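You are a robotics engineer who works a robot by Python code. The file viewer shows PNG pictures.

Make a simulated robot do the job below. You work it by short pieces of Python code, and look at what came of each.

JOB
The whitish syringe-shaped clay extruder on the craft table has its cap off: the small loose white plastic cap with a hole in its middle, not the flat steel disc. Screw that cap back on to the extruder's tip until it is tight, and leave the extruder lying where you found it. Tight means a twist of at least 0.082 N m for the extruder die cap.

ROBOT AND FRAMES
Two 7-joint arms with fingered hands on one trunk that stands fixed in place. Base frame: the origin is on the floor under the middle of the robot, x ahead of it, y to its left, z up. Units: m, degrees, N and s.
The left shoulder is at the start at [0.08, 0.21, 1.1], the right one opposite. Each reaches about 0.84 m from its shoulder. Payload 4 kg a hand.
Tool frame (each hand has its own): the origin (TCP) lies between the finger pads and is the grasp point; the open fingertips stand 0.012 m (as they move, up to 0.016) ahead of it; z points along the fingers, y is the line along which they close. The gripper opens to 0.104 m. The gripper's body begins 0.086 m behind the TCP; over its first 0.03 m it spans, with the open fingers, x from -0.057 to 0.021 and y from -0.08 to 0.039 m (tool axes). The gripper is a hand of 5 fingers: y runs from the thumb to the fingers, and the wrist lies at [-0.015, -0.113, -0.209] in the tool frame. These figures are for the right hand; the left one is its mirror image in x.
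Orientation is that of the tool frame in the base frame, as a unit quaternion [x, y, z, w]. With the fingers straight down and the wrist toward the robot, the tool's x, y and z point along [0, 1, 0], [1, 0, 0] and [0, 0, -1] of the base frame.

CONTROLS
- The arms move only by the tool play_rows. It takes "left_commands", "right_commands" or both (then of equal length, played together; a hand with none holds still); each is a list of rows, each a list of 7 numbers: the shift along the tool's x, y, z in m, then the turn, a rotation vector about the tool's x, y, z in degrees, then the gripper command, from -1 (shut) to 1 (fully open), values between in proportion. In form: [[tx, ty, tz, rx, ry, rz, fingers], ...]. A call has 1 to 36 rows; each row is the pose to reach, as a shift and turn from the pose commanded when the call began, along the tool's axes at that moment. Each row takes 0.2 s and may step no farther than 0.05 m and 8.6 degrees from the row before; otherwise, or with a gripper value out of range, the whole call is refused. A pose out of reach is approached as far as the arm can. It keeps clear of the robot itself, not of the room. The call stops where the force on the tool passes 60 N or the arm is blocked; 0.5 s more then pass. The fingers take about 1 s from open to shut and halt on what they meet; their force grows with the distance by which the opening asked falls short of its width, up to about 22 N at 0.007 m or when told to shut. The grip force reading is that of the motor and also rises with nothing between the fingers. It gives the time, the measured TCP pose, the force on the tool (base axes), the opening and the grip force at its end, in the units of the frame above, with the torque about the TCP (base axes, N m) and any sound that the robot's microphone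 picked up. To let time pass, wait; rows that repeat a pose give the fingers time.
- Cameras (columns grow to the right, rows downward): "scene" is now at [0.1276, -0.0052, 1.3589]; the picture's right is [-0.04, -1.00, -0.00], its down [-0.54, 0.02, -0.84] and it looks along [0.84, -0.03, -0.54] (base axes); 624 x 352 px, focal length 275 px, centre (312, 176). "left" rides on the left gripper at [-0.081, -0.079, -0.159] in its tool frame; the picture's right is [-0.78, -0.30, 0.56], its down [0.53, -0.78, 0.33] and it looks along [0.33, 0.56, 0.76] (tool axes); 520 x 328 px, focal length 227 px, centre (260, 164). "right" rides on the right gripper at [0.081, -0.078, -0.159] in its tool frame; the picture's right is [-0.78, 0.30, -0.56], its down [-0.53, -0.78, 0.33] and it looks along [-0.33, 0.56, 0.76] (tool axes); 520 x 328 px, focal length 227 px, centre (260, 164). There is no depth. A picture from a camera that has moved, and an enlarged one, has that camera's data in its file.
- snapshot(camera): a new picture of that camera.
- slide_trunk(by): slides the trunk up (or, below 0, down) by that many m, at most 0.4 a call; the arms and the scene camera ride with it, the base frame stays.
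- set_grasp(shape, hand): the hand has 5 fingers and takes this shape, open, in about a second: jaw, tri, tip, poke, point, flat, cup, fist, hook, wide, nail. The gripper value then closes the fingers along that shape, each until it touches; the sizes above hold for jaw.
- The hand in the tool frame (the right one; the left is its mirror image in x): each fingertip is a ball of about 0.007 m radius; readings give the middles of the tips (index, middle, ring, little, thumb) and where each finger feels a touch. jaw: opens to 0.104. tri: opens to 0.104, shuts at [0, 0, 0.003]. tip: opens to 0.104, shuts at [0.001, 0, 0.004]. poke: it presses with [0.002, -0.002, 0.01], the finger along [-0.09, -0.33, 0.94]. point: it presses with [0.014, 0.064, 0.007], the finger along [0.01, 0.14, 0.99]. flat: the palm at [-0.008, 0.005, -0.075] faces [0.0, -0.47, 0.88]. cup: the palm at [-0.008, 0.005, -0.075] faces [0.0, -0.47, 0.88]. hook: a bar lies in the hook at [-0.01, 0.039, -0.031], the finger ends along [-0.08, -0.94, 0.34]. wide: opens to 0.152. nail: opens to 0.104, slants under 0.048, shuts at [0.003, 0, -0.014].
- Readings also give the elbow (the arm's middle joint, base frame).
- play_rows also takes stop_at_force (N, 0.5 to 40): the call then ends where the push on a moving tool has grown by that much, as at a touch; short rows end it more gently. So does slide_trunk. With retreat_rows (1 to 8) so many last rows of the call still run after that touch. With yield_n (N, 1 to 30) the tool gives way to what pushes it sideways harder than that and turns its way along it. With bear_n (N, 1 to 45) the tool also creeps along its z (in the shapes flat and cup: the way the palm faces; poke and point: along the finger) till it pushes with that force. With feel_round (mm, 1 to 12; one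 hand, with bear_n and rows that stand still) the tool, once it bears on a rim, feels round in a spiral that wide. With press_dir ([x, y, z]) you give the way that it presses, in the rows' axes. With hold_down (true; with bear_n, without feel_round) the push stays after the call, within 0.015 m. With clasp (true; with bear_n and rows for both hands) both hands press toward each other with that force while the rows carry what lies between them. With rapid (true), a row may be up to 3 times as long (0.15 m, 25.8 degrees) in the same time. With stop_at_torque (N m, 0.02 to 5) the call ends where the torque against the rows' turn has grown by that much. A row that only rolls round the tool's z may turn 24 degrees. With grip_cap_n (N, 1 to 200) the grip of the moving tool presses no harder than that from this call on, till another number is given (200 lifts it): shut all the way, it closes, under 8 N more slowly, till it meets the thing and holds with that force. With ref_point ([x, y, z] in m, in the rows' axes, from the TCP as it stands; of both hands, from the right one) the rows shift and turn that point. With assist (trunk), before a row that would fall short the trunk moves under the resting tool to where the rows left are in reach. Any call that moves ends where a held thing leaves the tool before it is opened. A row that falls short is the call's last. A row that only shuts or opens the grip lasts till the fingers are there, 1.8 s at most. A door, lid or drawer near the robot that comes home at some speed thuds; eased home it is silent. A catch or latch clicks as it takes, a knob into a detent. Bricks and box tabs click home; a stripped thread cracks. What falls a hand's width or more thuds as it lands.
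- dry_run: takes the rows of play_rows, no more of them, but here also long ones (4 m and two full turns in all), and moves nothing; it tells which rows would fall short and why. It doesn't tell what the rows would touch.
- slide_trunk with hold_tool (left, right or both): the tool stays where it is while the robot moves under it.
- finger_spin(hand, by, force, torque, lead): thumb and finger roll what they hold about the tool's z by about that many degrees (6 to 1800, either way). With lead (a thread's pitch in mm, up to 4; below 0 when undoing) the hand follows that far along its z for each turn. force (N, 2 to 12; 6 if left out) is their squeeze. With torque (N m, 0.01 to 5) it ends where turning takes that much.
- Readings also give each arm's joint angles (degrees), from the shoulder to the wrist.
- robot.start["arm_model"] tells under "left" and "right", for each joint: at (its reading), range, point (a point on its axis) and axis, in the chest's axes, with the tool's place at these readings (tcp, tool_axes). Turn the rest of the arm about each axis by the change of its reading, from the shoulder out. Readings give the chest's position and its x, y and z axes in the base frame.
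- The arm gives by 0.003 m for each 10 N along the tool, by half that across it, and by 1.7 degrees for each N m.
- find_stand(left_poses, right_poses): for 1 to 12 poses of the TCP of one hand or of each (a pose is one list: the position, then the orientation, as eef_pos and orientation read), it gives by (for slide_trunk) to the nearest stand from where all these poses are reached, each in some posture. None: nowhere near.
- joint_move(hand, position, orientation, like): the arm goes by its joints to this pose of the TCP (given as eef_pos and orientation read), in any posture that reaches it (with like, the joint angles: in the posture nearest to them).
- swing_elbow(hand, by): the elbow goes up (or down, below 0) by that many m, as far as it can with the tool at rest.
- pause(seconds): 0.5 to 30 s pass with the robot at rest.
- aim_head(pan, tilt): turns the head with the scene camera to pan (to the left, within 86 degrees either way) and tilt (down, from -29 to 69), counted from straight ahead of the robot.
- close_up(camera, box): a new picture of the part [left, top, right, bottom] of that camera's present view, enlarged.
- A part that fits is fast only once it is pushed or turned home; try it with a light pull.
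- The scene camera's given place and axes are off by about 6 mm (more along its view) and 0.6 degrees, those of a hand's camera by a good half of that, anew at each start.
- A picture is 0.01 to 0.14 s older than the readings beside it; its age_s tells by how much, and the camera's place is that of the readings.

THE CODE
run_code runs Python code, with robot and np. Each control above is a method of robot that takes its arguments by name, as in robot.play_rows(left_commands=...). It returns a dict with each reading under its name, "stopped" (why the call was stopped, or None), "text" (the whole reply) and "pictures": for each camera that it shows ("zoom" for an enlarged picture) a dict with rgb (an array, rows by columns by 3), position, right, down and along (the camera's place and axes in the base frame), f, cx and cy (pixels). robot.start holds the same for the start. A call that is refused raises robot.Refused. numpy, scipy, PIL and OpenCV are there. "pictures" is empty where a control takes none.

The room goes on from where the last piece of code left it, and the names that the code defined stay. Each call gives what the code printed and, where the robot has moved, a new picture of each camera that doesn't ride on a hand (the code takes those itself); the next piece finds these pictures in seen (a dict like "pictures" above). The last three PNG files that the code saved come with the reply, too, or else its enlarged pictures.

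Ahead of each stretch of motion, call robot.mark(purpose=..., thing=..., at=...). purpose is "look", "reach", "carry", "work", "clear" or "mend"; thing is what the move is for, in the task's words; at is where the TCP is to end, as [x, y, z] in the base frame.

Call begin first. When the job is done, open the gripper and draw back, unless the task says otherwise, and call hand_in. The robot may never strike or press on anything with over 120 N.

Request:
begin()

```text
The code runs in /workdir/runs/start0.
t: 0.0
left_eef_pos: [0.5796, 0.101, 1.0533]
left_orientation: [0.707, 0.707, 0.0, -0.002]
left_ft_force: [-0.2, -0.5, 0.3]
left_torque: [-0.02, 0.03, 0.0]
left_gripper_width: 0.1038
left_grasp_force: 0.0
left_shape: jaw
left_fingertips: [[-0.0059, 0.0586, 0.0025], [0.0113, 0.0591, 0.0032], [0.0277, 0.0593, -0.0004], [0.0431, 0.0571, -0.0185], [0.0001, -0.059, 0.0015]]
left_joint angles: [-20.4, 71.9, 9.5, 82.3, -19.6, -115.4, -0.2]
left_elbow: [0.3422, 0.1092, 0.9876]
right_eef_pos: [0.4003, -0.3324, 1.0319]
right_orientation: [0.707, 0.707, -0.001, -0.001]
right_ft_force: [0.0, -0.4, -0.3]
right_torque: [-0.03, 0.01, 0.03]
right_gripper_width: 0.1037
right_grasp_force: 0.0
right_shape: jaw
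right_fingertips: [[0.0066, 0.0578, 0.0033], [-0.0116, 0.0594, 0.0033], [-0.0283, 0.0591, 0.0004], [-0.0428, 0.0575, -0.0191], [-0.0007, -0.0591, 0.0019]]
right_joint angles: [67.7, 72.1, -34.7, 116.2, 70.3, -115.3, 24.4]
right_elbow: [0.1763, -0.4734, 0.9921]
trunk travel left (down, up): [-0.475, 0.365]
chest position: [0.0033, -0.0015, 1.0993]
chest axes: [[1.0, -0.0002, -0.0026], [0.0002, 1.0, 0.0012], [0.0026, -0.0012, 1.0]]
head pan, tilt: [-2.2, 32.7]
at 0 s; pictures: scene
```

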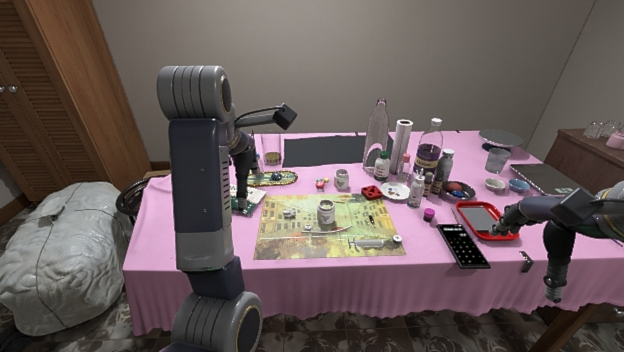

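```python
print(robot.start.keys())
print(robot.start["arm_model"])
p=robot.start['pictures']['scene']
print({k:v for k,v in p.items() if k!='rgb'})
r=robot.close_up(camera='scene',box=[250,180,420,270])
print({k:v for k,v in r['pictures']['zoom'].items() if k!='rgb'}, r['pictures']['zoom']['rgb'].shape)
r=robot.close_up(camera='scene',box=[335,215,420,263])
r=robot.close_up(camera='scene',box=[270,195,360,250])
```

```text
dict_keys(['stopped', 'text', 't', 'left_eef_pos', 'left_orientation', 'left_ft_force', 'left_torque', 'left_gripper_width', 'left_grasp_force', 'left_shape', 'left_fingertips', 'left_joint angles', 'left_elbow', 'right_eef_pos', 'right_orientation', 'right_ft_force', 'right_torque', 'right_gripper_width', 'right_grasp_force', 'right_shape', 'right_fingertips', 'right_joint angles', 'right_elbow', 'trunk travel left (down, up)', 'chest position', 'chest axes', 'head pan, tilt', 'pictures', 'arm_model'])
{'left': {'at': [-20.38, 71.91, 9.53, 82.28, -19.63, -115.44, -0.23], 'range': [[-107.0, 107.0], [-66.0, 124.0], [-147.0, 147.0], [2.0, 147.0], [-164.0, 164.0], [-115.0, 115.0], [-172.0, 172.0]], 'point': [[0.0769, 0.2114, 0.07], [0.0771, 0.2113, 0.0], [0.1574, 0.1815, -0.0276], [0.3378, 0.1109, -0.111], [0.3652, 0.1181, -0.0171], [0.4588, 0.119, 0.1641], [0.5011, 0.119, 0.1084]], 'axis': [[-0.0026, 0.0012, 1.0], [-0.3482, -0.9374, 0.0002], [-0.8919, 0.3314, 0.3077], [-0.2956, -0.9422, 0.1578], [-0.459, -0.0047, -0.8884], [0.003, -1.0, 0.0038], [-0.6051, 0.0012, 0.7961]], 'slides': [False, False, False, False, False, False, False], 'tcp': [0.5731, 0.1037, -0.0446], 'tool_axes': [[0.0002, 1.0, -0.0014], [1.0, -0.0002, 0.0042], [0.0042, -0.0014, -1.0]]}, 'right': {'at': [67.68, 72.14, -34.68, 116.23, 70.26, -115.35, 24.41], 'range': [[-107.0, 107.0], [-66.0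, 124.0], [-147.0, 147.0], [2.0, 147.0], [-164.0, 164.0], [-115.0, 115.0], [-172.0, 172.0]], 'point': [[0.0769, -0.2086, 0.0706], [0.0771, -0.2087, 0.0006], [0.1097, -0.288, -0.0269], [0.1734, -0.4726, -0.1065], [0.1995, -0.4207, -0.0275], [0.2803, -0.3442, 0.1435], [0.3226, -0.3443, 0.0878]], 'axis': [[0.0026, -0.0012, -1.0], [-0.925, -0.3798, -0.002], [0.3623, -0.8809, -0.3046], [-0.6959, -0.4731, 0.5403], [0.3961, 0.3748, 0.8382], [0.3288, -0.9103, 0.2516], [0.6052, -0.0014, -0.796]], 'slides': [False, False, False, False, False, False, False], 'tcp': [0.3946, -0.3296, -0.0653], 'tool_axes': [[0.0003, 1.0, -0.0016], [1.0, -0.0003, 0.0043], [0.0043, -0.0016, -1.0]]}}
{'position': array([ 0.1276, -0.0052,  1.3589]), 'right': array([-0.0382, -0.9993, -0.0011]), 'down': array([-0.5417,  0.0216, -0.8403]), 'along': array([ 0.8397, -0.0315, -0.5421]), 'f': 274.9, 'cx': 312.0, 'cy': 176.0, 'age_s': 0.031}
{'position': array([ 0.1276, -0.0052,  1.3589]), 'right': array([-0.0382, -0.9993, -0.0011]), 'down': array([-0.5417,  0.0216, -0.8403]), 'along': array([ 0.8397, -0.0315, -0.5421]), 'f': 1008.9, 'cx': 227.6, 'cy': -3.9, 'age_s': 0.031} (352, 624, 3)
at 0 s; pictures: 002_zoom.png, 003_zoom.png, 004_zoom.png
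```

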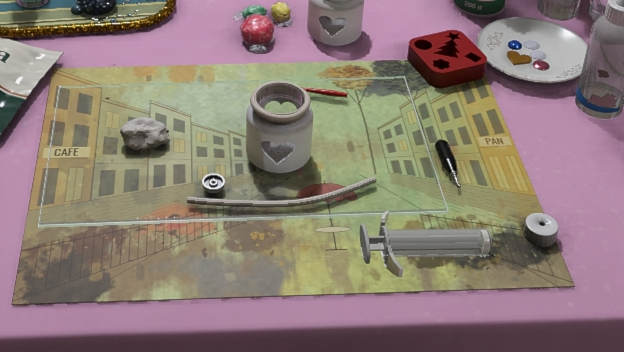

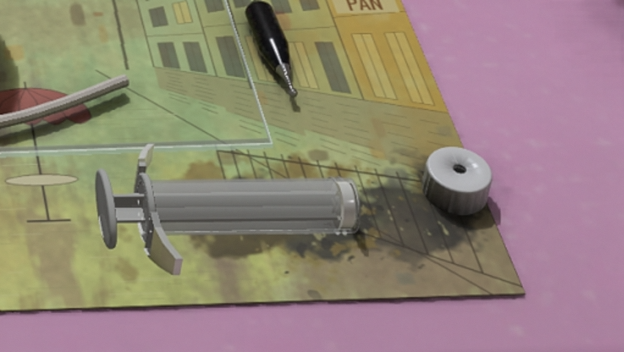

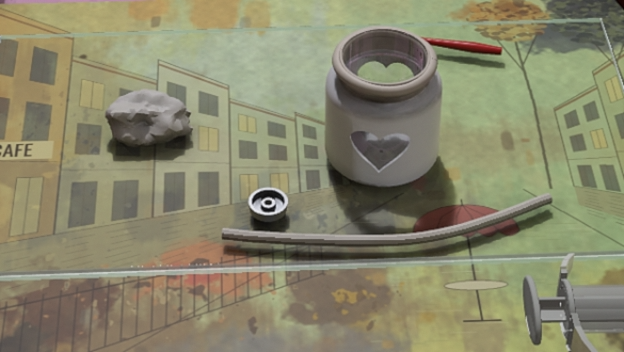

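```python
from PIL import Image
def save(p,name,s=1):
    im=Image.fromarray(np.asarray(p['rgb']).astype(np.uint8))
    if s!=1: im=im.resize((int(im.width*s),int(im.height*s)),Image.LANCZOS)
    im.save(name)
def info(p): return {k:(np.round(v,4).tolist() if k!='rgb' else None) for k,v in p.items() if k!='rgb'}
L0=robot.snapshot(camera='left')['pictures']['left']
R0=robot.snapshot(camera='right')['pictures']['right']
print(info(L0),info(R0))
save(L0,'L0.png',2);save(R0,'R0.png',2)
S0=robot.close_up(camera='scene',box=[345,222,409,258])['pictures']['zoom']
save(S0,'S0.png',2);print(info(S0))
```

```text
{'position': [0.4998, 0.0178, 1.2124], 'right': [-0.2978, -0.7751, -0.5573], 'down': [-0.7771, 0.5359, -0.3301], 'along': [0.5545, 0.3348, -0.7619], 'f': 227.0, 'cx': 260.0, 'cy': 164.0, 'age_s': 0.027} {'position': [0.3235, -0.2519, 1.1921], 'right': [0.2959, -0.777, 0.5556], 'down': [-0.7785, -0.5333, -0.3311], 'along': [0.5536, -0.3345, -0.7626], 'f': 227.0, 'cx': 260.0, 'cy': 164.0, 'age_s': 0.033}
{'position': [0.1276, -0.0052, 1.3589], 'right': [-0.0382, -0.9993, -0.0011], 'down': [-0.5417, 0.0216, -0.8403], 'along': [0.8397, -0.0315, -0.5421], 'f': 2679.9, 'cx': -321.8, 'cy': -448.0, 'age_s': 0.031}
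at 0 s; pictures: L0.png, R0.png, S0.png
```

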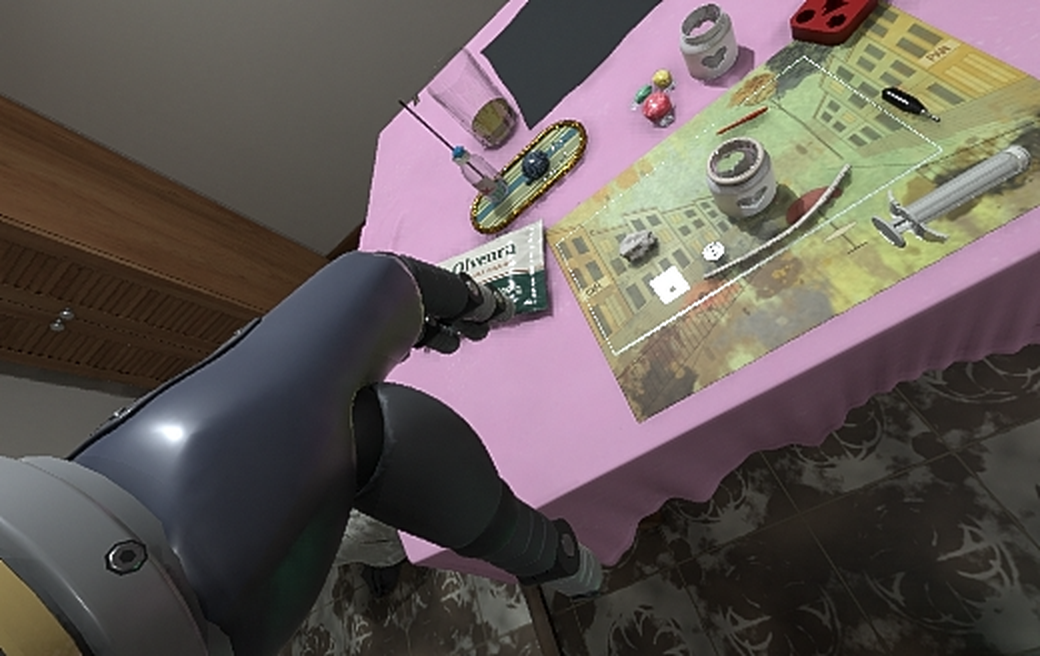

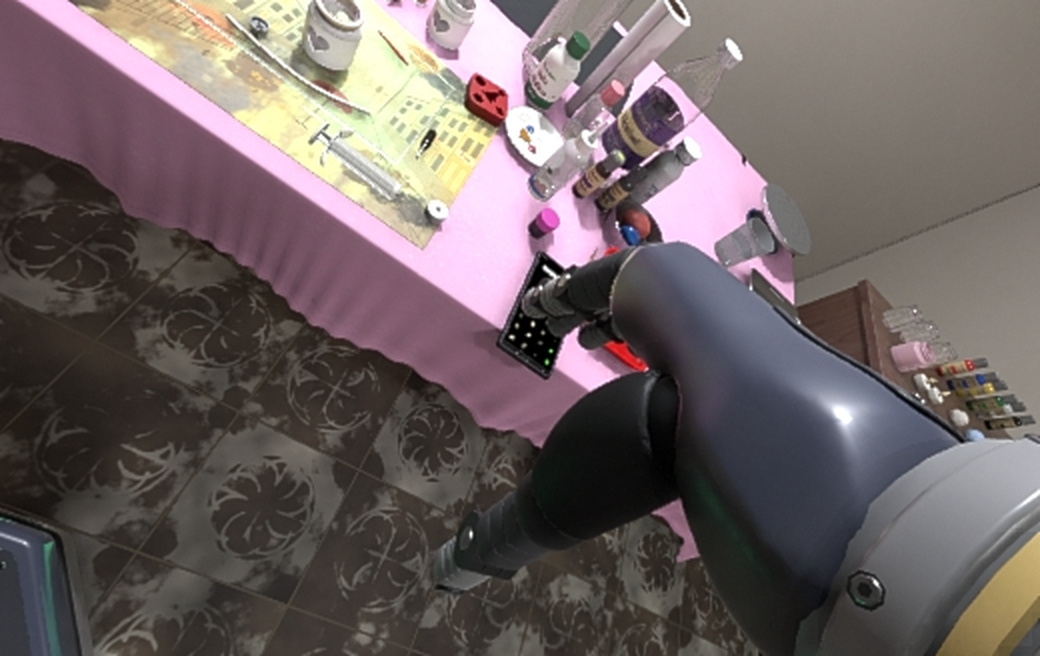

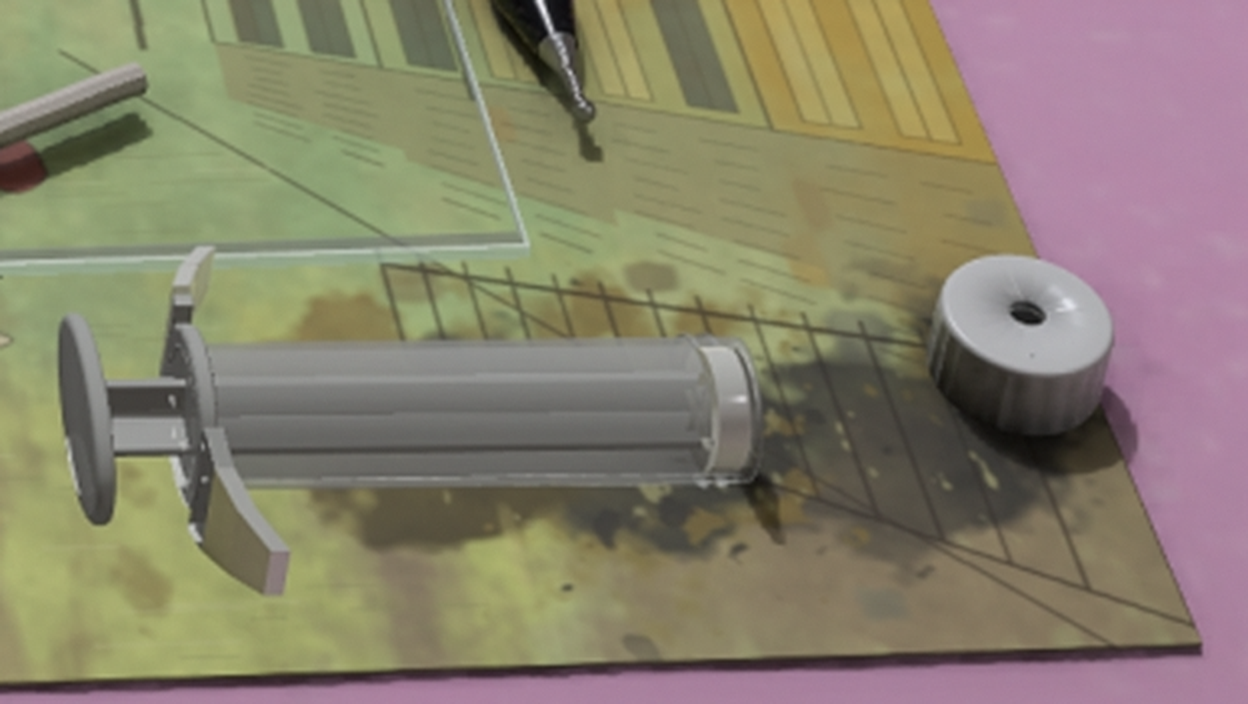

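```python
L1=robot.close_up(camera='left',box=[420,60,520,130])['pictures']['zoom']
R1=robot.close_up(camera='right',box=[140,50,240,130])['pictures']['zoom']
print(info(L1),L1['rgb'].shape);print(info(R1),R1['rgb'].shape)
save(L1,'L1.png',2);save(R1,'R1.png',2)
```

```text
{'position': [0.4998, 0.0178, 1.2124], 'right': [-0.2978, -0.7751, -0.5573], 'down': [-0.7771, 0.5359, -0.3301], 'along': [0.5545, 0.3348, -0.7619], 'f': 1063.7, 'cx': -698.3, 'cy': 487.3, 'age_s': 0.027} (328, 520, 3)
{'position': [0.3235, -0.2519, 1.1921], 'right': [0.2959, -0.777, 0.5556], 'down': [-0.7785, -0.5333, -0.3311], 'along': [0.5536, -0.3345, -0.7626], 'f': 930.8, 'cx': 547.0, 'cy': 467.4, 'age_s': 0.033} (328, 520, 3)
at 0 s; pictures: L1.png, R1.png
```

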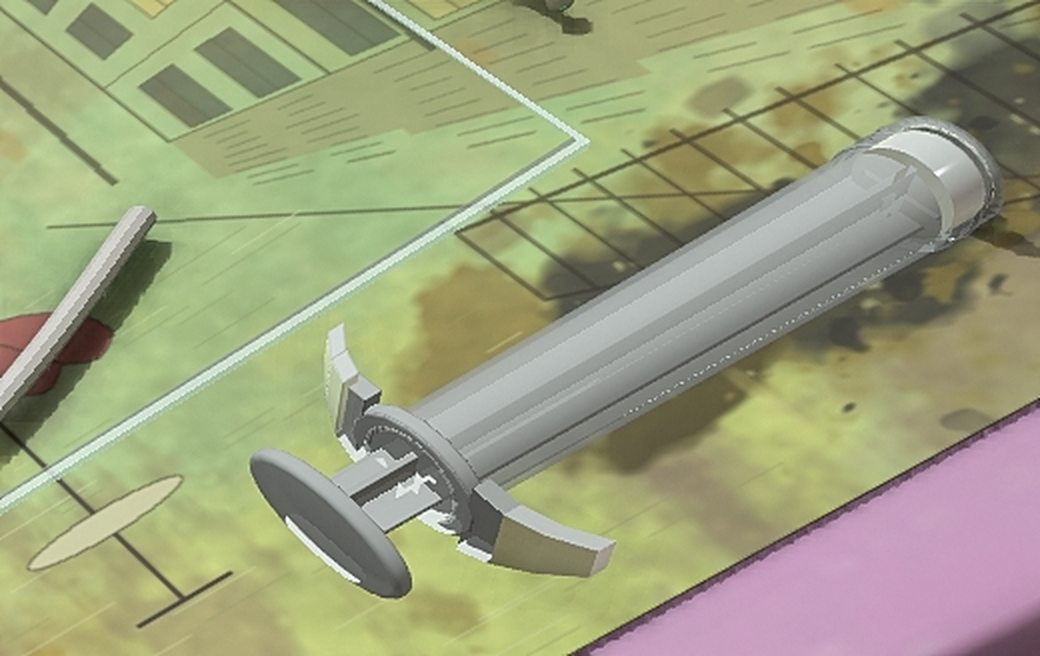

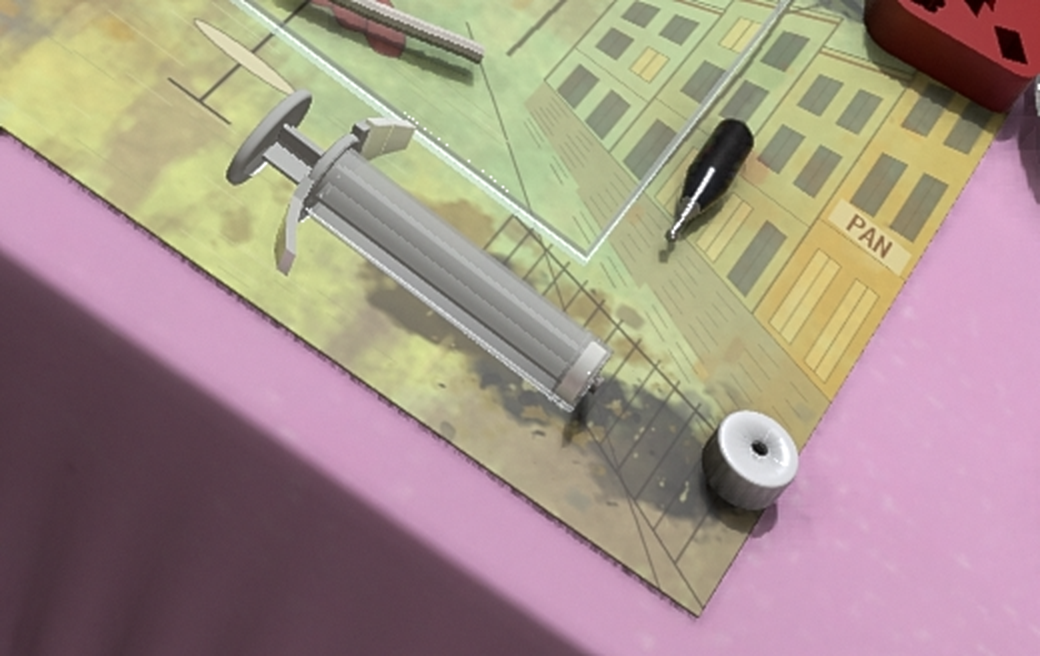

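```python
def ray(p,u,v,s=1):
    u=u/s;v=v/s
    d=np.array(p['along'])+np.array(p['right'])*(u-p['cx'])/p['f']+np.array(p['down'])*(v-p['cy'])/p['f']
    return np.array(p['position']),d/np.linalg.norm(d)
def tri(*rs):
    A=np.zeros((3,3));b=np.zeros(3)
    for o,d in rs:
        M=np.eye(3)-np.outer(d,d);A+=M;b+=M@o
    x=np.linalg.solve(A,b)
    return x,[round(float(np.linalg.norm(np.cross(x-o,d))),4) for o,d in rs]
def onz(r,z):
    o,d=r;return o+d*(z-o[2])/d[2]
def proj(p,X,s=1):
    v=np.array(X)-np.array(p['position']);z=v@np.array(p['along'])
    return np.array([p['cx']+p['f']*(v@np.array(p['right']))/z,p['cy']+p['f']*(v@np.array(p['down']))/z])*s
np.set_printoptions(precision=4,suppress=True)
pts={
'acr':[(S0,527,244),(L1,588,141),(R1,588,260)],
'railcorner':[(S0,383,265),(L1,455,233),(R1,516,214)],
'matcorner':[(S0,1201,647),(R1,699,615)],
'caphole':[(S0,1026,312),(R1,760,448)],
'nearwing':[(S0,279,572),(L1,602,557),(R1,285,262)],
'farwing':[(S0,203,250),(L1,337,327),(R1,414,130)],
'thumb':[(S0,84,418),(L1,328,524),(R1,269,136)],
'tip':[(S0,745,410),(L1,950,175),(R1,590,380)],
'dot':[(S0,567,587),(L1,849,407),(R1,442,385)],
}
for k,v in pts.items():
    print(k,*tri(*[ray(p,u,w,2) for p,u,w in v]))
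    if len(v)==3:
        print('    LR',*tri(*[ray(p,u,w,2) for p,u,w in v[1:]]))
```

```text
acr [ 0.7268 -0.213   0.7622] [0.006, 0.0026, 0.0044]
    LR [ 0.7251 -0.2139  0.7683] [0.0014, 0.0014]
railcorner [ 0.7267 -0.1905  0.759 ] [0.006, 0.0025, 0.0048]
    LR [ 0.7249 -0.1914  0.7656] [0.0017, 0.0017]
matcorner [ 0.6585 -0.2949  0.7439] [0.004, 0.004]
caphole [ 0.712  -0.2832  0.7584] [0.0039, 0.0039]
nearwing [ 0.6537 -0.159   0.7723] [0.0054, 0.0027, 0.004]
    LR [ 0.6524 -0.16    0.7789] [0.001, 0.001]
farwing [ 0.7155 -0.1598  0.7739] [0.006, 0.003, 0.0043]
    LR [ 0.7135 -0.1613  0.7803] [0.0013, 0.0013]
thumb [ 0.684  -0.1362  0.7722] [0.0056, 0.0026, 0.0046]
    LR [ 0.6823 -0.1375  0.779 ] [0.0016, 0.0016]
tip [ 0.6818 -0.2333  0.7722] [0.0054, 0.0022, 0.0042]
    LR [ 0.6807 -0.2336  0.778 ] [0.0014, 0.0014]
dot [ 0.6601 -0.2037  0.7601] [0.0056, 0.0027, 0.0041]
    LR [ 0.6589 -0.2043  0.7666] [0.0011, 0.0011]
at 0 s; pictures: none, as the robot has not moved
```

```python
from scipy.spatial.transform import Rotation as Rot
from scipy.optimize import least_squares
AM=robot.start['arm_model']
def fk(hand,q):
    m=AM[hand];R=np.eye(3);t=np.zeros(3);pts=[]
    for i in range(7):
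        a=np.array(m['axis'][i]);a/=np.linalg.norm(a);p=np.array(m['point'][i])
        pts.append(R@p+t)
        Ri=Rot.from_rotvec(a*np.radians(q[i]-m['at'][i])).as_matrix()
        t=R@(p-Ri@p)+t;R=R@Ri
    return R@np.array(m['tcp'])+t,R@np.array(m['tool_axes']).T,pts
Rdown=np.array([[0,1,0],[1,0,0],[0,0,-1.]]).T
def Rx(a):return Rot.from_euler('x',a,degrees=True).as_matrix()
def Ry(a):return Rot.from_euler('y',a,degrees=True).as_matrix()
def Rz(a):return Rot.from_euler('z',a,degrees=True).as_matrix()
def quat(R):return Rot.from_matrix(R).as_quat().tolist()
def ik(hand,P,R,chest,q0):
    m=AM[hand];lo=np.array(m['range'])[:,0];hi=np.array(m['range'])[:,1]
    def f(q):
        p,Rr,_=fk(hand,q)
        return np.r_[(p+chest-P)*1000,Rot.from_matrix(Rr@R.T).as_rotvec()*300,(q-q0)*0.005]
    s=least_squares(f,np.clip(q0,lo+.1,hi-.1),bounds=(lo,hi))
    return s.x,np.linalg.norm(s.fun[:3]),np.linalg.norm(s.fun[3:6])/300*57.3
ch=np.array(robot.start['chest position'])
qL=np.array(robot.start['left_joint angles']);qR=np.array(robot.start['right_joint angles'])
P=np.array([0.682,-0.19,0.778])
for dz in [0,-0.08,-0.15]:
  for roll,pitch in [(0,0),(10,0),(0,10),(10,10),(15,5),(15,10),(20,0),(15,15),(20,10)]:
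    R=Rx(-roll)@Ry(-pitch)@Rdown
    q,e,er=ik('left',P,R,ch+[0,0,dz],qL)
    print(dz,roll,pitch,R[:,2].round(2),q.round(0),round(e,1),round(er,1))
for roll,pitch in [(0,0),(10,10),(15,10)]:
    R=Rx(-roll)@Ry(-pitch)@Rdown
    print(roll,pitch,robot.find_stand(left_poses=[list(P)+quat(R)])['text'])
```

```text
0 0 0 [ 0.  0. -1.] [-38.  78.   1.   2. -29. -50.  50.] 23.1 2.8
0 10 0 [ 0.   -0.17 -0.98] [-36.  77.   5.   2. -24. -44.  48.] 9.1 1.0
0 0 10 [ 0.17  0.   -0.98] [-40.  76.  -5.   2. -36. -46.  61.] 8.1 0.9
0 10 10 [ 0.17 -0.17 -0.97] [-38.  70.   1.  13. -32. -43.  58.] 0.0 0.0
0 15 5 [ 0.09 -0.26 -0.96] [-36.  71.   7.  12. -26. -42.  50.] 0.0 0.0
0 15 10 [ 0.17 -0.25 -0.95] [-37.  65.   5.  20. -30. -42.  55.] 0.0 0.0
0 20 0 [ 0.   -0.34 -0.94] [-34.  73.  12.   9. -19. -41.  42.] 0.0 0.0
0 15 15 [ 0.26 -0.25 -0.93] [-38.  61.   2.  25. -34. -41.  61.] 0.0 0.0
0 20 10 [ 0.17 -0.34 -0.93] [-37.  62.   9.  25. -27. -40.  52.] 0.0 0.0
-0.08 0 0 [ 0.  0. -1.] [-38.  86.   2.   2. -28. -58.  46.] 15.7 2.1
-0.08 10 0 [ 0.   -0.17 -0.98] [-36.  85.   6.   2. -23. -52.  45.] 1.4 0.2
-0.08 0 10 [ 0.17  0.   -0.98] [-40.  82.  -3.   6. -33. -54.  53.] 0.0 0.0
-0.08 10 10 [ 0.17 -0.17 -0.97] [-39.  72.   3.  25. -28. -55.  48.] 0.0 0.0
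-0.08 15 5 [ 0.09 -0.26 -0.96] [-37.  73.   8.  23. -23. -55.  44.] 0.0 0.0
-0.08 15 10 [ 0.17 -0.25 -0.95] [-38.  68.   6.  30. -26. -53.  47.] 0.0 0.0
-0.08 20 0 [ 0.   -0.34 -0.94] [-35.  75.  13.  21. -18. -54.  39.] 0.0 0.0
-0.08 15 15 [ 0.26 -0.25 -0.93] [-39.  64.   4.  35. -30. -52.  51.] 0.0 0.0
-0.08 20 10 [ 0.17 -0.34 -0.93] [-38.  65.  10.  35. -24. -52.  46.] 0.0 0.0
-0.15 0 0 [ 0.  0. -1.] [-38.  92.   3.   2. -27. -63.  43.] 15.3 2.1
-0.15 10 0 [ 0.   -0.17 -0.98] [-36.  92.   7.   2. -23. -59.  43.] 1.1 0.1
-0.15 0 10 [ 0.17  0.   -0.98] [-40.  87.  -2.   9. -31. -61.  47.] 0.0 0.0
-0.15 10 10 [ 0.17 -0.17 -0.97] [-39.  77.   4.  27. -27. -62.  44.] 0.0 0.0
-0.15 15 5 [ 0.09 -0.26 -0.96] [-37.  79.   8.  25. -22. -62.  41.] 0.0 0.0
-0.15 15 10 [ 0.17 -0.25 -0.95] [-38.  74.   7.  32. -25. -61.  44.] 0.0 0.0
-0.15 20 0 [ 0.   -0.34 -0.94] [-35.  81.  13.  22. -17. -62.  38.] 0.0 0.0
-0.15 15 15 [ 0.26 -0.25 -0.93] [-39.  70.   4.  38. -28. -59.  47.] 0.0 0.0
-0.15 20 10 [ 0.17 -0.34 -0.93] [-38.  71.   9.  37. -22. -60.  43.] 0.0 0.0
0 0 by: None
10 10 by: None
15 10 by: -0.1
at 0 s; pictures: scene
```

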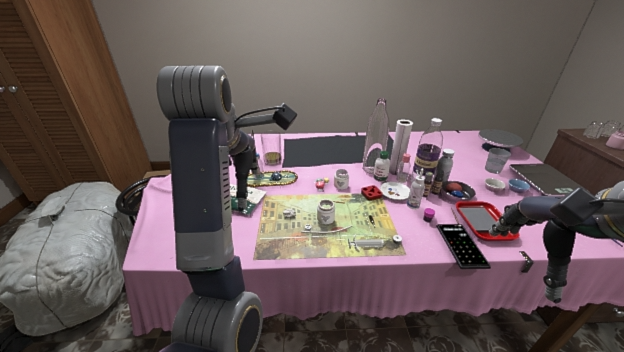

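```python
Lfull0,Rfull0,Sfull0=L0,R0,robot.start['pictures']['scene']
robot.mark(purpose='reach',thing='clay extruder',at=[0.682,-0.19,0.78])
r=robot.slide_trunk(by=-0.1)
r=robot.set_grasp(shape='tri',hand='left')
r=robot.set_grasp(shape='tip',hand='right')
print(r['text']);last=r
L2=robot.snapshot(camera='left')['pictures']['left']
R2=robot.snapshot(camera='right')['pictures']['right']
save(L2,'L2.png',2);save(R2,'R2.png',2)
```

```text
t: 3.6
left_eef_pos: [0.5787, 0.1018, 0.9526]
left_orientation: [0.707, 0.707, 0.0, -0.002]
left_ft_force: [-0.1, 0.2, 0.8]
left_torque: [0.01, -0.04, -0.01]
left_gripper_width: 0.1019
left_grasp_force: 0.0
left_shape: tri
left_fingertips: [[-0.0074, 0.0586, 0.003], [0.0093, 0.0595, 0.0041], [0.0248, -0.0077, -0.0552], [0.0363, -0.0087, -0.0607], [-0.0005, -0.0599, 0.0023]]
left_joint angles: [-20.4, 71.8, 9.5, 82.2, -19.7, -115.4, -0.3]
left_elbow: [0.3404, 0.1101, 0.8929]
right_eef_pos: [0.4005, -0.3316, 0.9324]
right_orientation: [0.707, 0.707, 0.0, -0.001]
right_ft_force: [0.2, 0.1, 0.6]
right_torque: [-0.02, 0.02, -0.02]
right_gripper_width: 0.1035
right_grasp_force: 0.0
right_shape: tip
right_fingertips: [[-0.0002, 0.0577, 0.0032], [-0.009, -0.0042, -0.0464], [-0.0253, -0.0065, -0.0521], [-0.0368, -0.009, -0.0566], [-0.0007, -0.0591, 0.0019]]
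right_joint angles: [67.6, 72.0, -34.8, 116.3, 70.1, -115.3, 24.4]
right_elbow: [0.1742, -0.474, 0.895]
trunk travel left (down, up): [-0.375, 0.465]
chest position: [0.0028, -0.0007, 1.0006]
chest axes: [[1.0, 0.0, -0.0026], [0.0, 1.0, 0.0012], [0.0026, -0.0012, 1.0]]
head pan, tilt: [-2.2, 32.7]
at 4 s; pictures: scene, L2.png, R2.png
```

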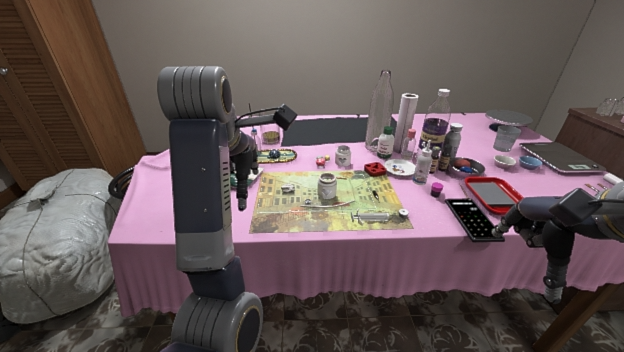

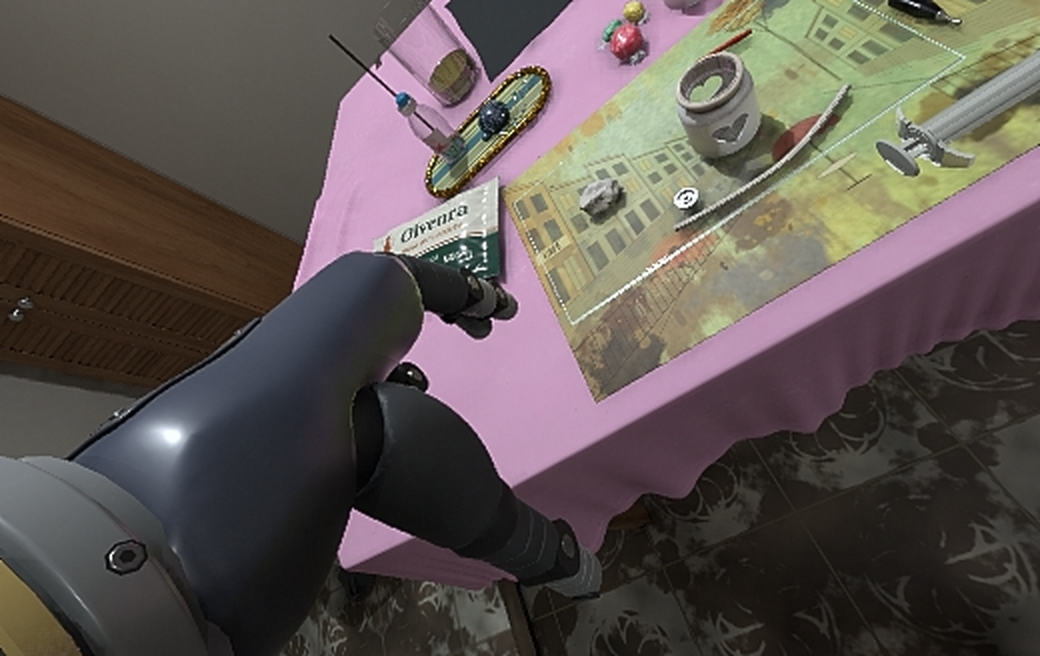

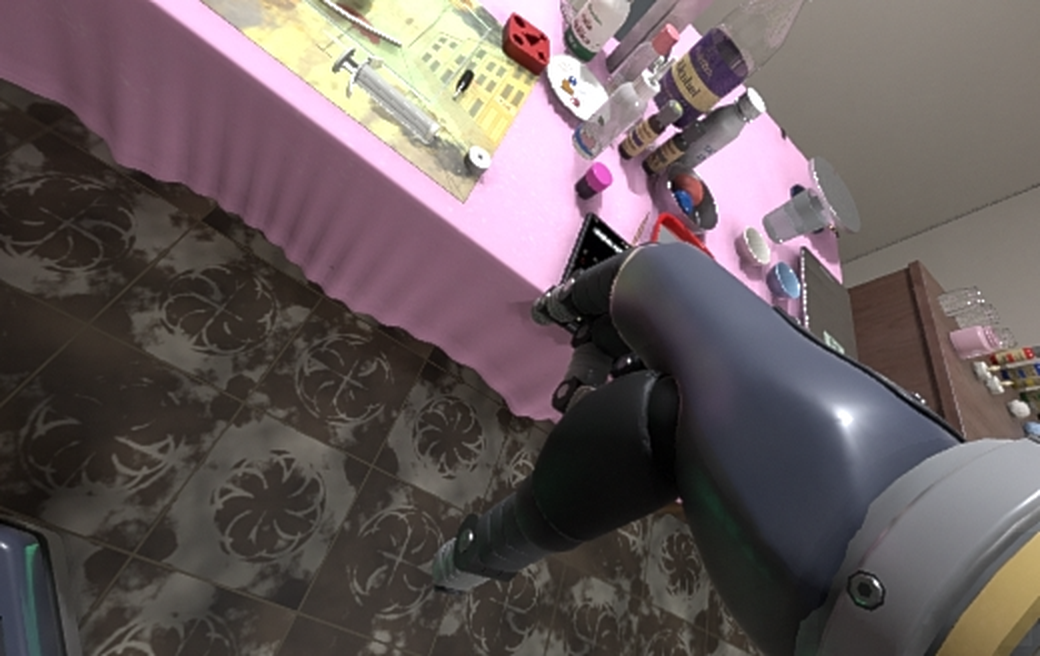

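```python
S2=robot.close_up(camera='scene',box=[345,196,415,236])['pictures']['zoom']
L3=robot.close_up(camera='left',box=[400,10,520,100])['pictures']['zoom']
R3=robot.close_up(camera='right',box=[150,15,260,105])['pictures']['zoom']
save(S2,'S2.png',2);save(L3,'L3.png',2);save(R3,'R3.png',2)
from scipy.spatial.transform import Slerp
def pose(h,r=None):
    r=r or last
    return np.array(r[h+'_eef_pos']),Rot.from_quat(r[h+'_orientation']).as_matrix()
def rel(P0,R0,P,R,g):
    return [float(x) for x in np.r_[R0.T@(P-P0),Rot.from_matrix(R0.T@R).as_rotvec(degrees=True),g]]
def ss(t): return t*t*(3-2*t)
def bez(ps,t):
    ps=[np.array(p,float) for p in ps]
    while len(ps)>1: ps=[a*(1-t)+b*t for a,b in zip(ps[:-1],ps[1:])]
    return ps[0]
def path(h,P1,R1,g0,g1,n,via=(),ease=True,r0=0.,r1=1.,start=None):
    P0,R0=start or pose(h)
    sl=Slerp([0,1],Rot.from_matrix([R0,R1]));rows=[]
    for i in range(1,n+1):
        t=i/n
        s=(0.5*t+0.5*ss(t)) if ease else t
        u=float(np.clip((s-r0)/(r1-r0),0,1))
        rows.append(rel(P0,R0,bez([P0,*via,P1],s),sl(u).as_matrix(),g0+(g1-g0)*s))
    return rows
def chk(rows):
    a=np.vstack([np.zeros(7),rows]);d=np.linalg.norm(np.diff(a[:,:3],axis=0),axis=1)
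    Rs=Rot.from_rotvec(a[:,3:6],degrees=True);t=[np.degrees((Rs[i].inv()*Rs[i+1]).magnitude()) for i in range(len(rows))]
    return round(d.max(),4),round(max(t),2)
def gv(w): return w/0.104*2-1
RG=Rx(-15)@Ry(-10)@Rdown
rows=path('left',np.array([0.682,-0.19,0.78])-RG[:,2]*0.05,RG,1,gv(0.046),12,via=[[0.63,-0.08,0.93]])
print(chk(rows))
P0,R0_=pose('left')
print(robot.dry_run(left_commands=rows+[rel(P0,R0_,np.array([0.684,-0.195,0.775]),RG,0)])['text'])
```

```text
(np.float64(0.0337), np.float64(1.89))
every row is in reach
left fingertips at the last pose, as now bent (base frame): [[0.741, -0.201, 0.786], [0.742, -0.185, 0.78], [0.666, -0.157, 0.821], [0.664, -0.145, 0.823], [0.625, -0.198, 0.764]]
at 4 s; pictures: scene, S2.png, L3.png, R3.png
```

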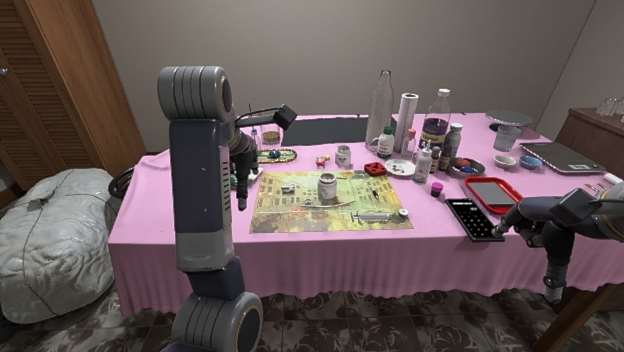

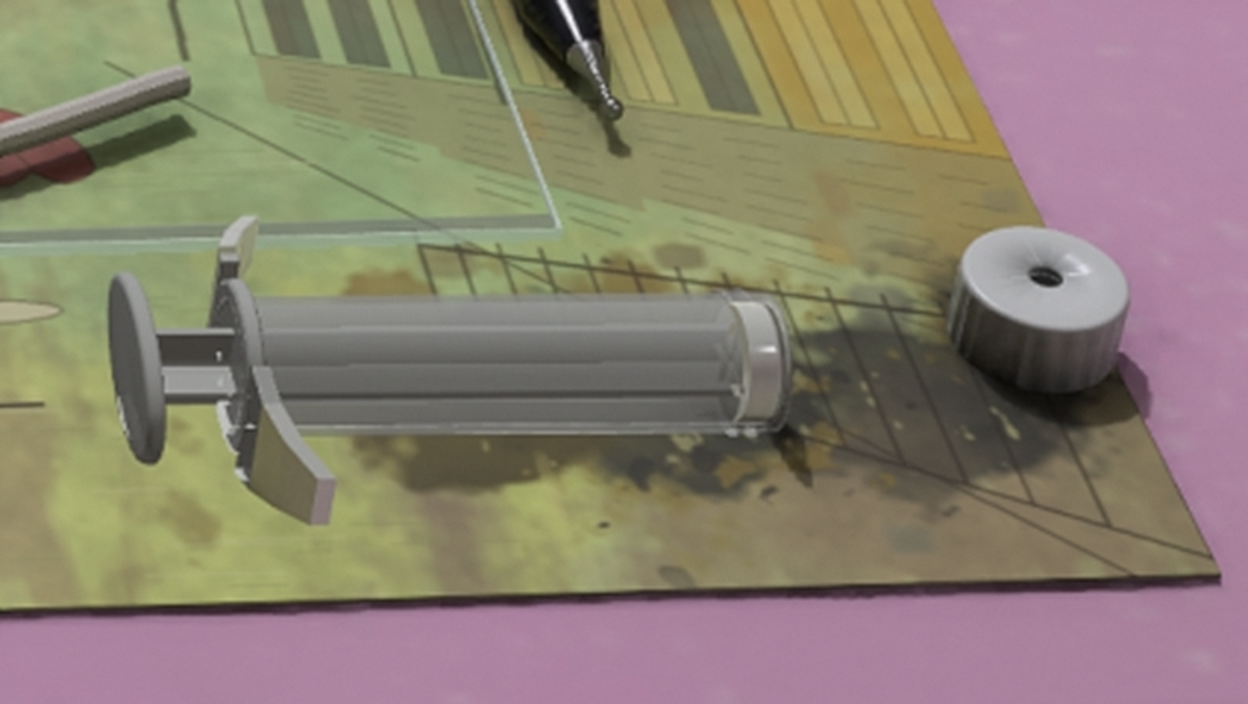

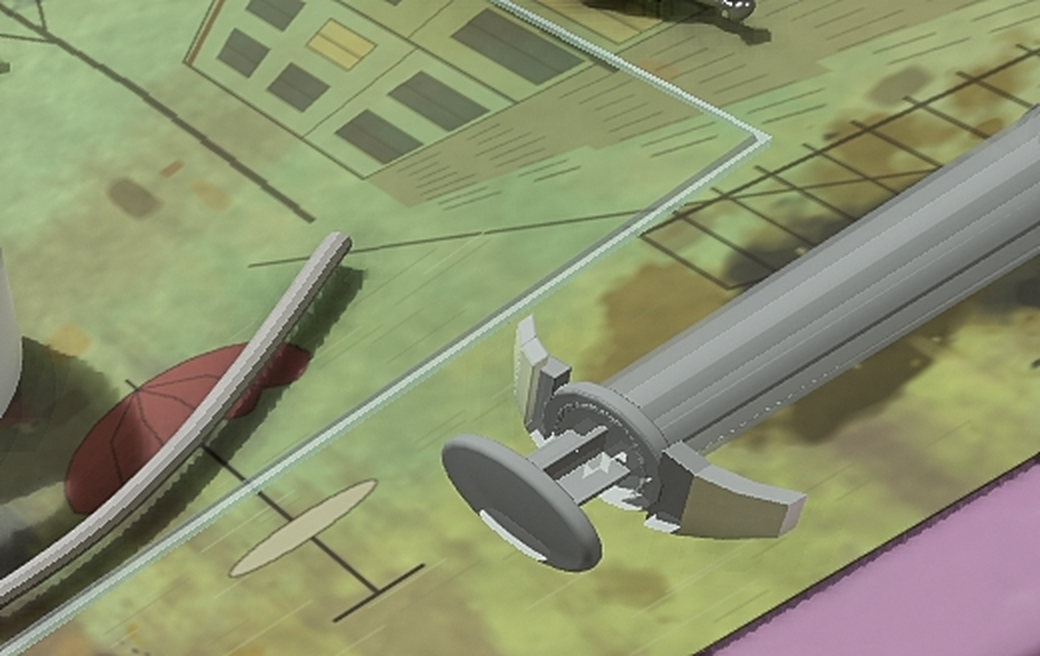

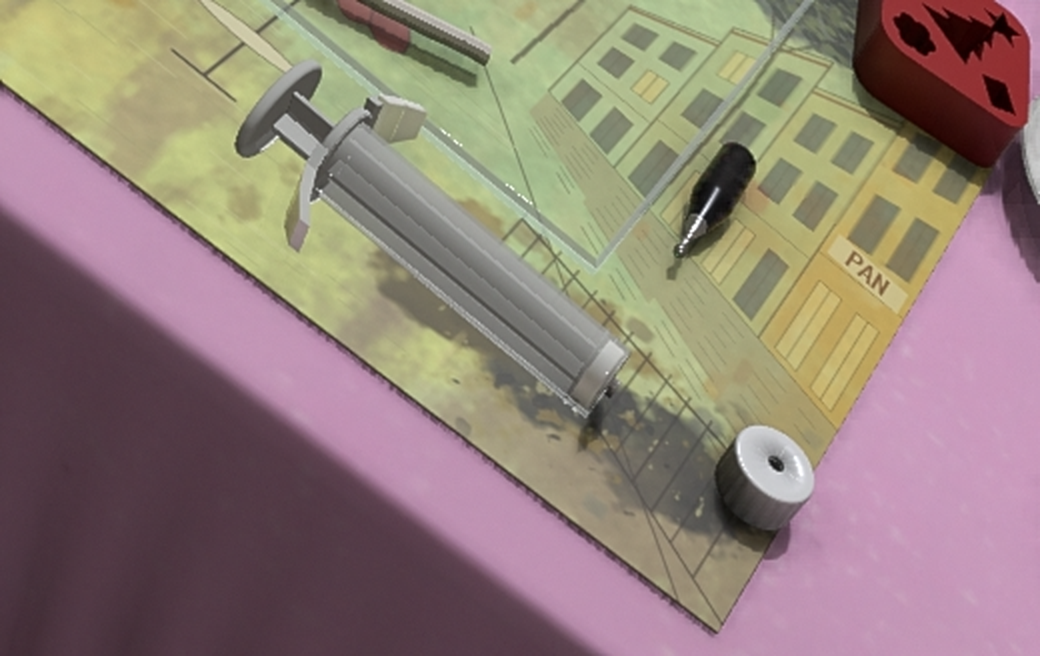

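```python
robot.mark(purpose='reach',thing='clay extruder',at=[0.682,-0.19,0.78])
r=robot.play_rows(left_commands=rows);last=r;print(r['text'])
L4=robot.snapshot(camera='left')['pictures']['left']
save(L4,'L4.png',2);print(info(L4))
c=proj(L4,[0.682,-0.19,0.778]);print(c)
L5=robot.close_up(camera='left',box=[int(c[0]-95),int(c[1]-60),int(c[0]+95),int(c[1]+60)])['pictures']['zoom']
save(L5,'L5.png',2)
R5=robot.close_up(camera='right',box=[150,0,260,100])['pictures']['zoom']
save(R5,'R5.png',2)
```

```text
t: 6.5
left_eef_pos: [0.6743, -0.1779, 0.8283]
left_orientation: [0.691, 0.706, -0.029, 0.155]
left_ft_force: [0.1, 0.2, -0.2]
left_torque: [-0.03, 0.0, 0.0]
left_gripper_width: 0.0463
left_grasp_force: 0.0
left_shape: tri
left_fingertips: [[-0.0086, 0.0291, 0.0035], [0.0094, 0.0288, 0.0039], [0.025, -0.0068, -0.0551], [0.036, -0.008, -0.0622], [0.0, -0.0302, 0.0018]]
left_joint angles: [-38.4, 70.1, 6.2, 41.0, -23.2, -64.4, 41.2]
left_elbow: [0.2946, 0.0369, 0.8829]
right_eef_pos: [0.4005, -0.3316, 0.9323]
right_orientation: [0.707, 0.707, 0.0, -0.001]
right_ft_force: [0.0, -0.3, -0.4]
right_torque: [0.03, 0.0, -0.01]
right_gripper_width: 0.104
right_grasp_force: 0.1
right_shape: tip
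right_fingertips: [[-0.0002, 0.0579, 0.0017], [-0.0089, -0.0031, -0.0466], [-0.0258, -0.0068, -0.0551], [-0.0357, -0.0077, -0.062], [0.0006, -0.0597, 0.0018]]
right_joint angles: [67.5, 72.0, -34.8, 116.3, 70.1, -115.4, 24.5]
right_elbow: [0.1775, -0.4733, 0.8934]
left joints allow a turn about the tool's z of: [80.0, -30.0]
trunk travel left (down, up): [-0.375, 0.465]
chest position: [0.0033, -0.002, 1.0015]
chest axes: [[1.0, 0.0, -0.0026], [0.0, 1.0, 0.0018], [0.0026, -0.0018, 1.0]]
head pan, tilt: [-2.2, 32.7]
{'position': [0.5674, -0.2219, 0.9884], 'right': [-0.1945, -0.9048, -0.3787], 'down': [-0.7039, 0.3976, -0.5886], 'along': [0.6832, 0.152, -0.7143], 'f': 227.0, 'cx': 260.0, 'cy': 164.0, 'age_s': 0.027}
[287.7396 218.3188]
at 6 s; pictures: scene, L4.png, L5.png, R5.png
```

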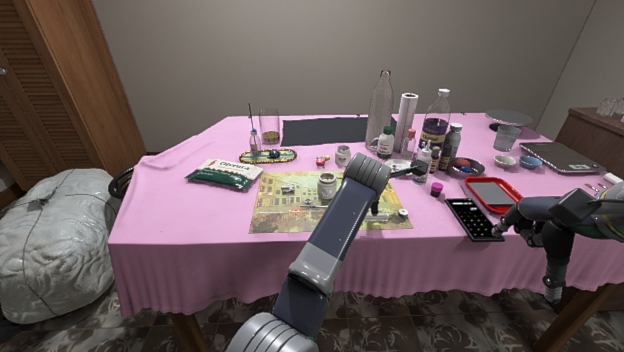

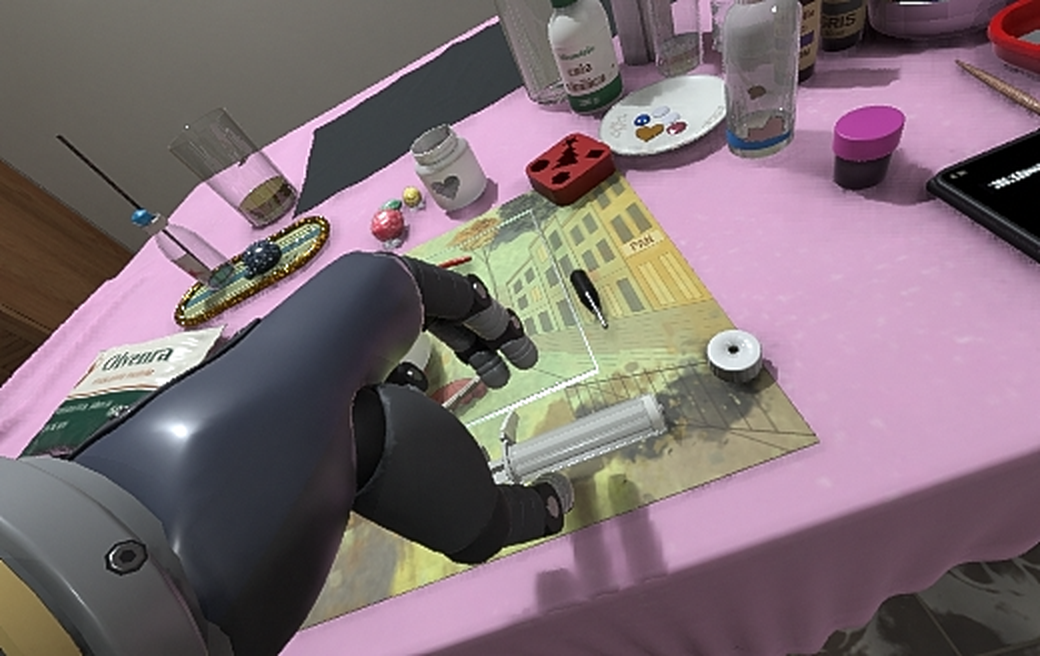

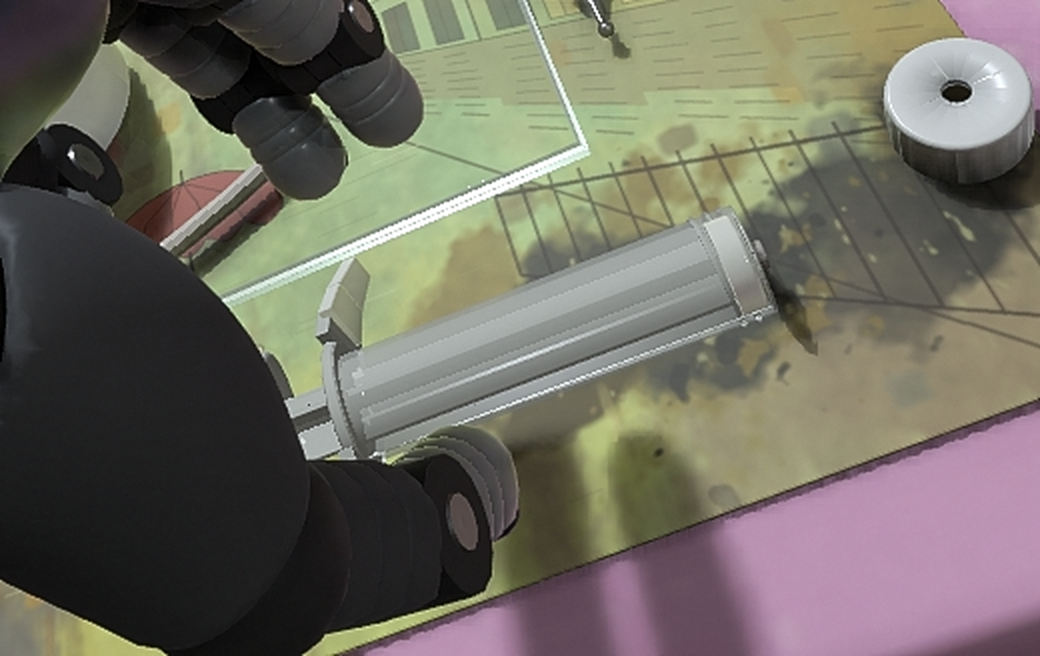

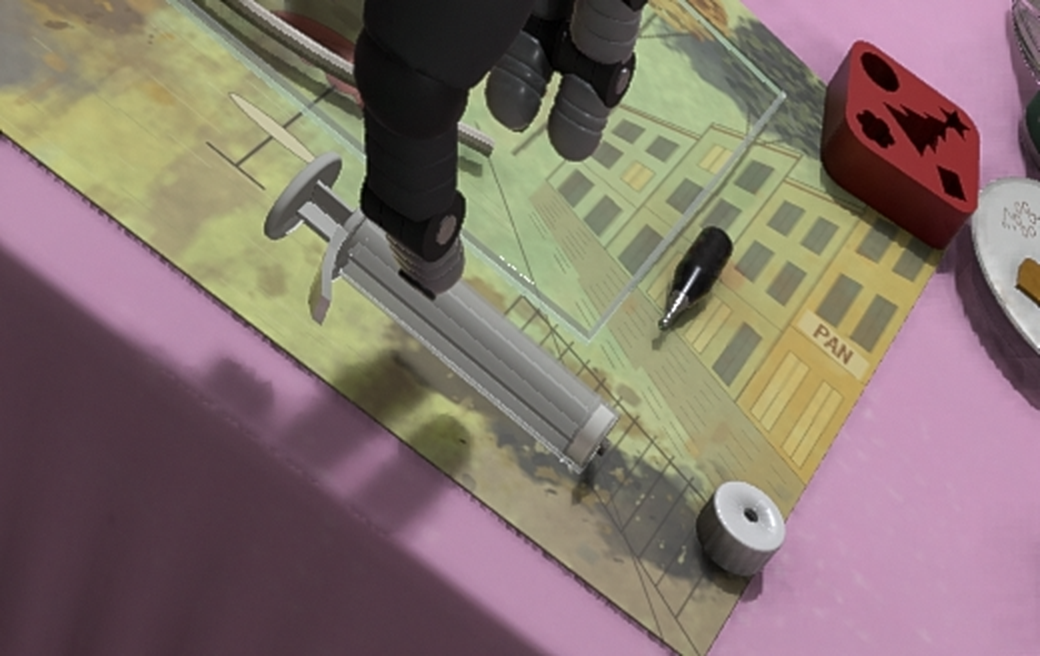

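```python
import cv2
CAL={'scene':np.zeros(6),'left':np.zeros(6),'right':np.zeros(6)}
def cam(p,c,extra=np.zeros(6),cal=None):
    cal=CAL[c] if cal is None else cal
    M=np.array([p['right'],p['down'],p['along']]).T
    U,_,Vt=np.linalg.svd(M);M=U@Vt
    e=cal+extra
    M2=M@Rot.from_rotvec(e[3:]).as_matrix()
    q=dict(p);q['position']=np.array(p['position'])+M@e[:3];q['right'],q['down'],q['along']=M2.T
    return q
def projN(p,X):
    v=np.asarray(X)-p['position'];z=v@p['along']
    return np.stack([p['cx']+p['f']*(v@p['right'])/z,p['cy']+p['f']*(v@p['down'])/z],-1)
X0,X1,Y0,Y1,RES=0.63,0.83,-0.31,-0.06,0.0003
def rect(p,z):
    xs=np.arange(X1,X0,-RES);ys=np.arange(Y1,Y0,-RES)
    G=np.stack(np.meshgrid(xs,ys,indexing='ij'),-1);G=np.dstack([G,np.full(G.shape[:2],z)])
    uv=(projN(p,G)-0.5).astype(np.float32)
    im=cv2.remap(np.asarray(p['rgb']).astype(np.uint8),uv[...,0],uv[...,1],cv2.INTER_CUBIC)
    h,w=p['rgb'].shape[:2]
    m=(uv[...,0]>1)&(uv[...,0]<w-2)&(uv[...,1]>1)&(uv[...,1]<h-2)
    return im,m,G
views={'S0':(S0,'scene'),'S2':(S2,'scene'),'L1':(L1,'left'),'L3':(L3,'left'),'L5':(L5,'left'),'R1':(R1,'right'),'R3':(R3,'right')}
ims=[rect(cam(p,c),0.765)[0] for p,c in views.values()]
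Image.fromarray(np.vstack([np.hstack(ims[:4]),np.hstack(ims[4:]+[ims[0]*0])])).resize((1668,667)).save('rect.png')
```

```text
at 6 s; pictures: rect.png
```

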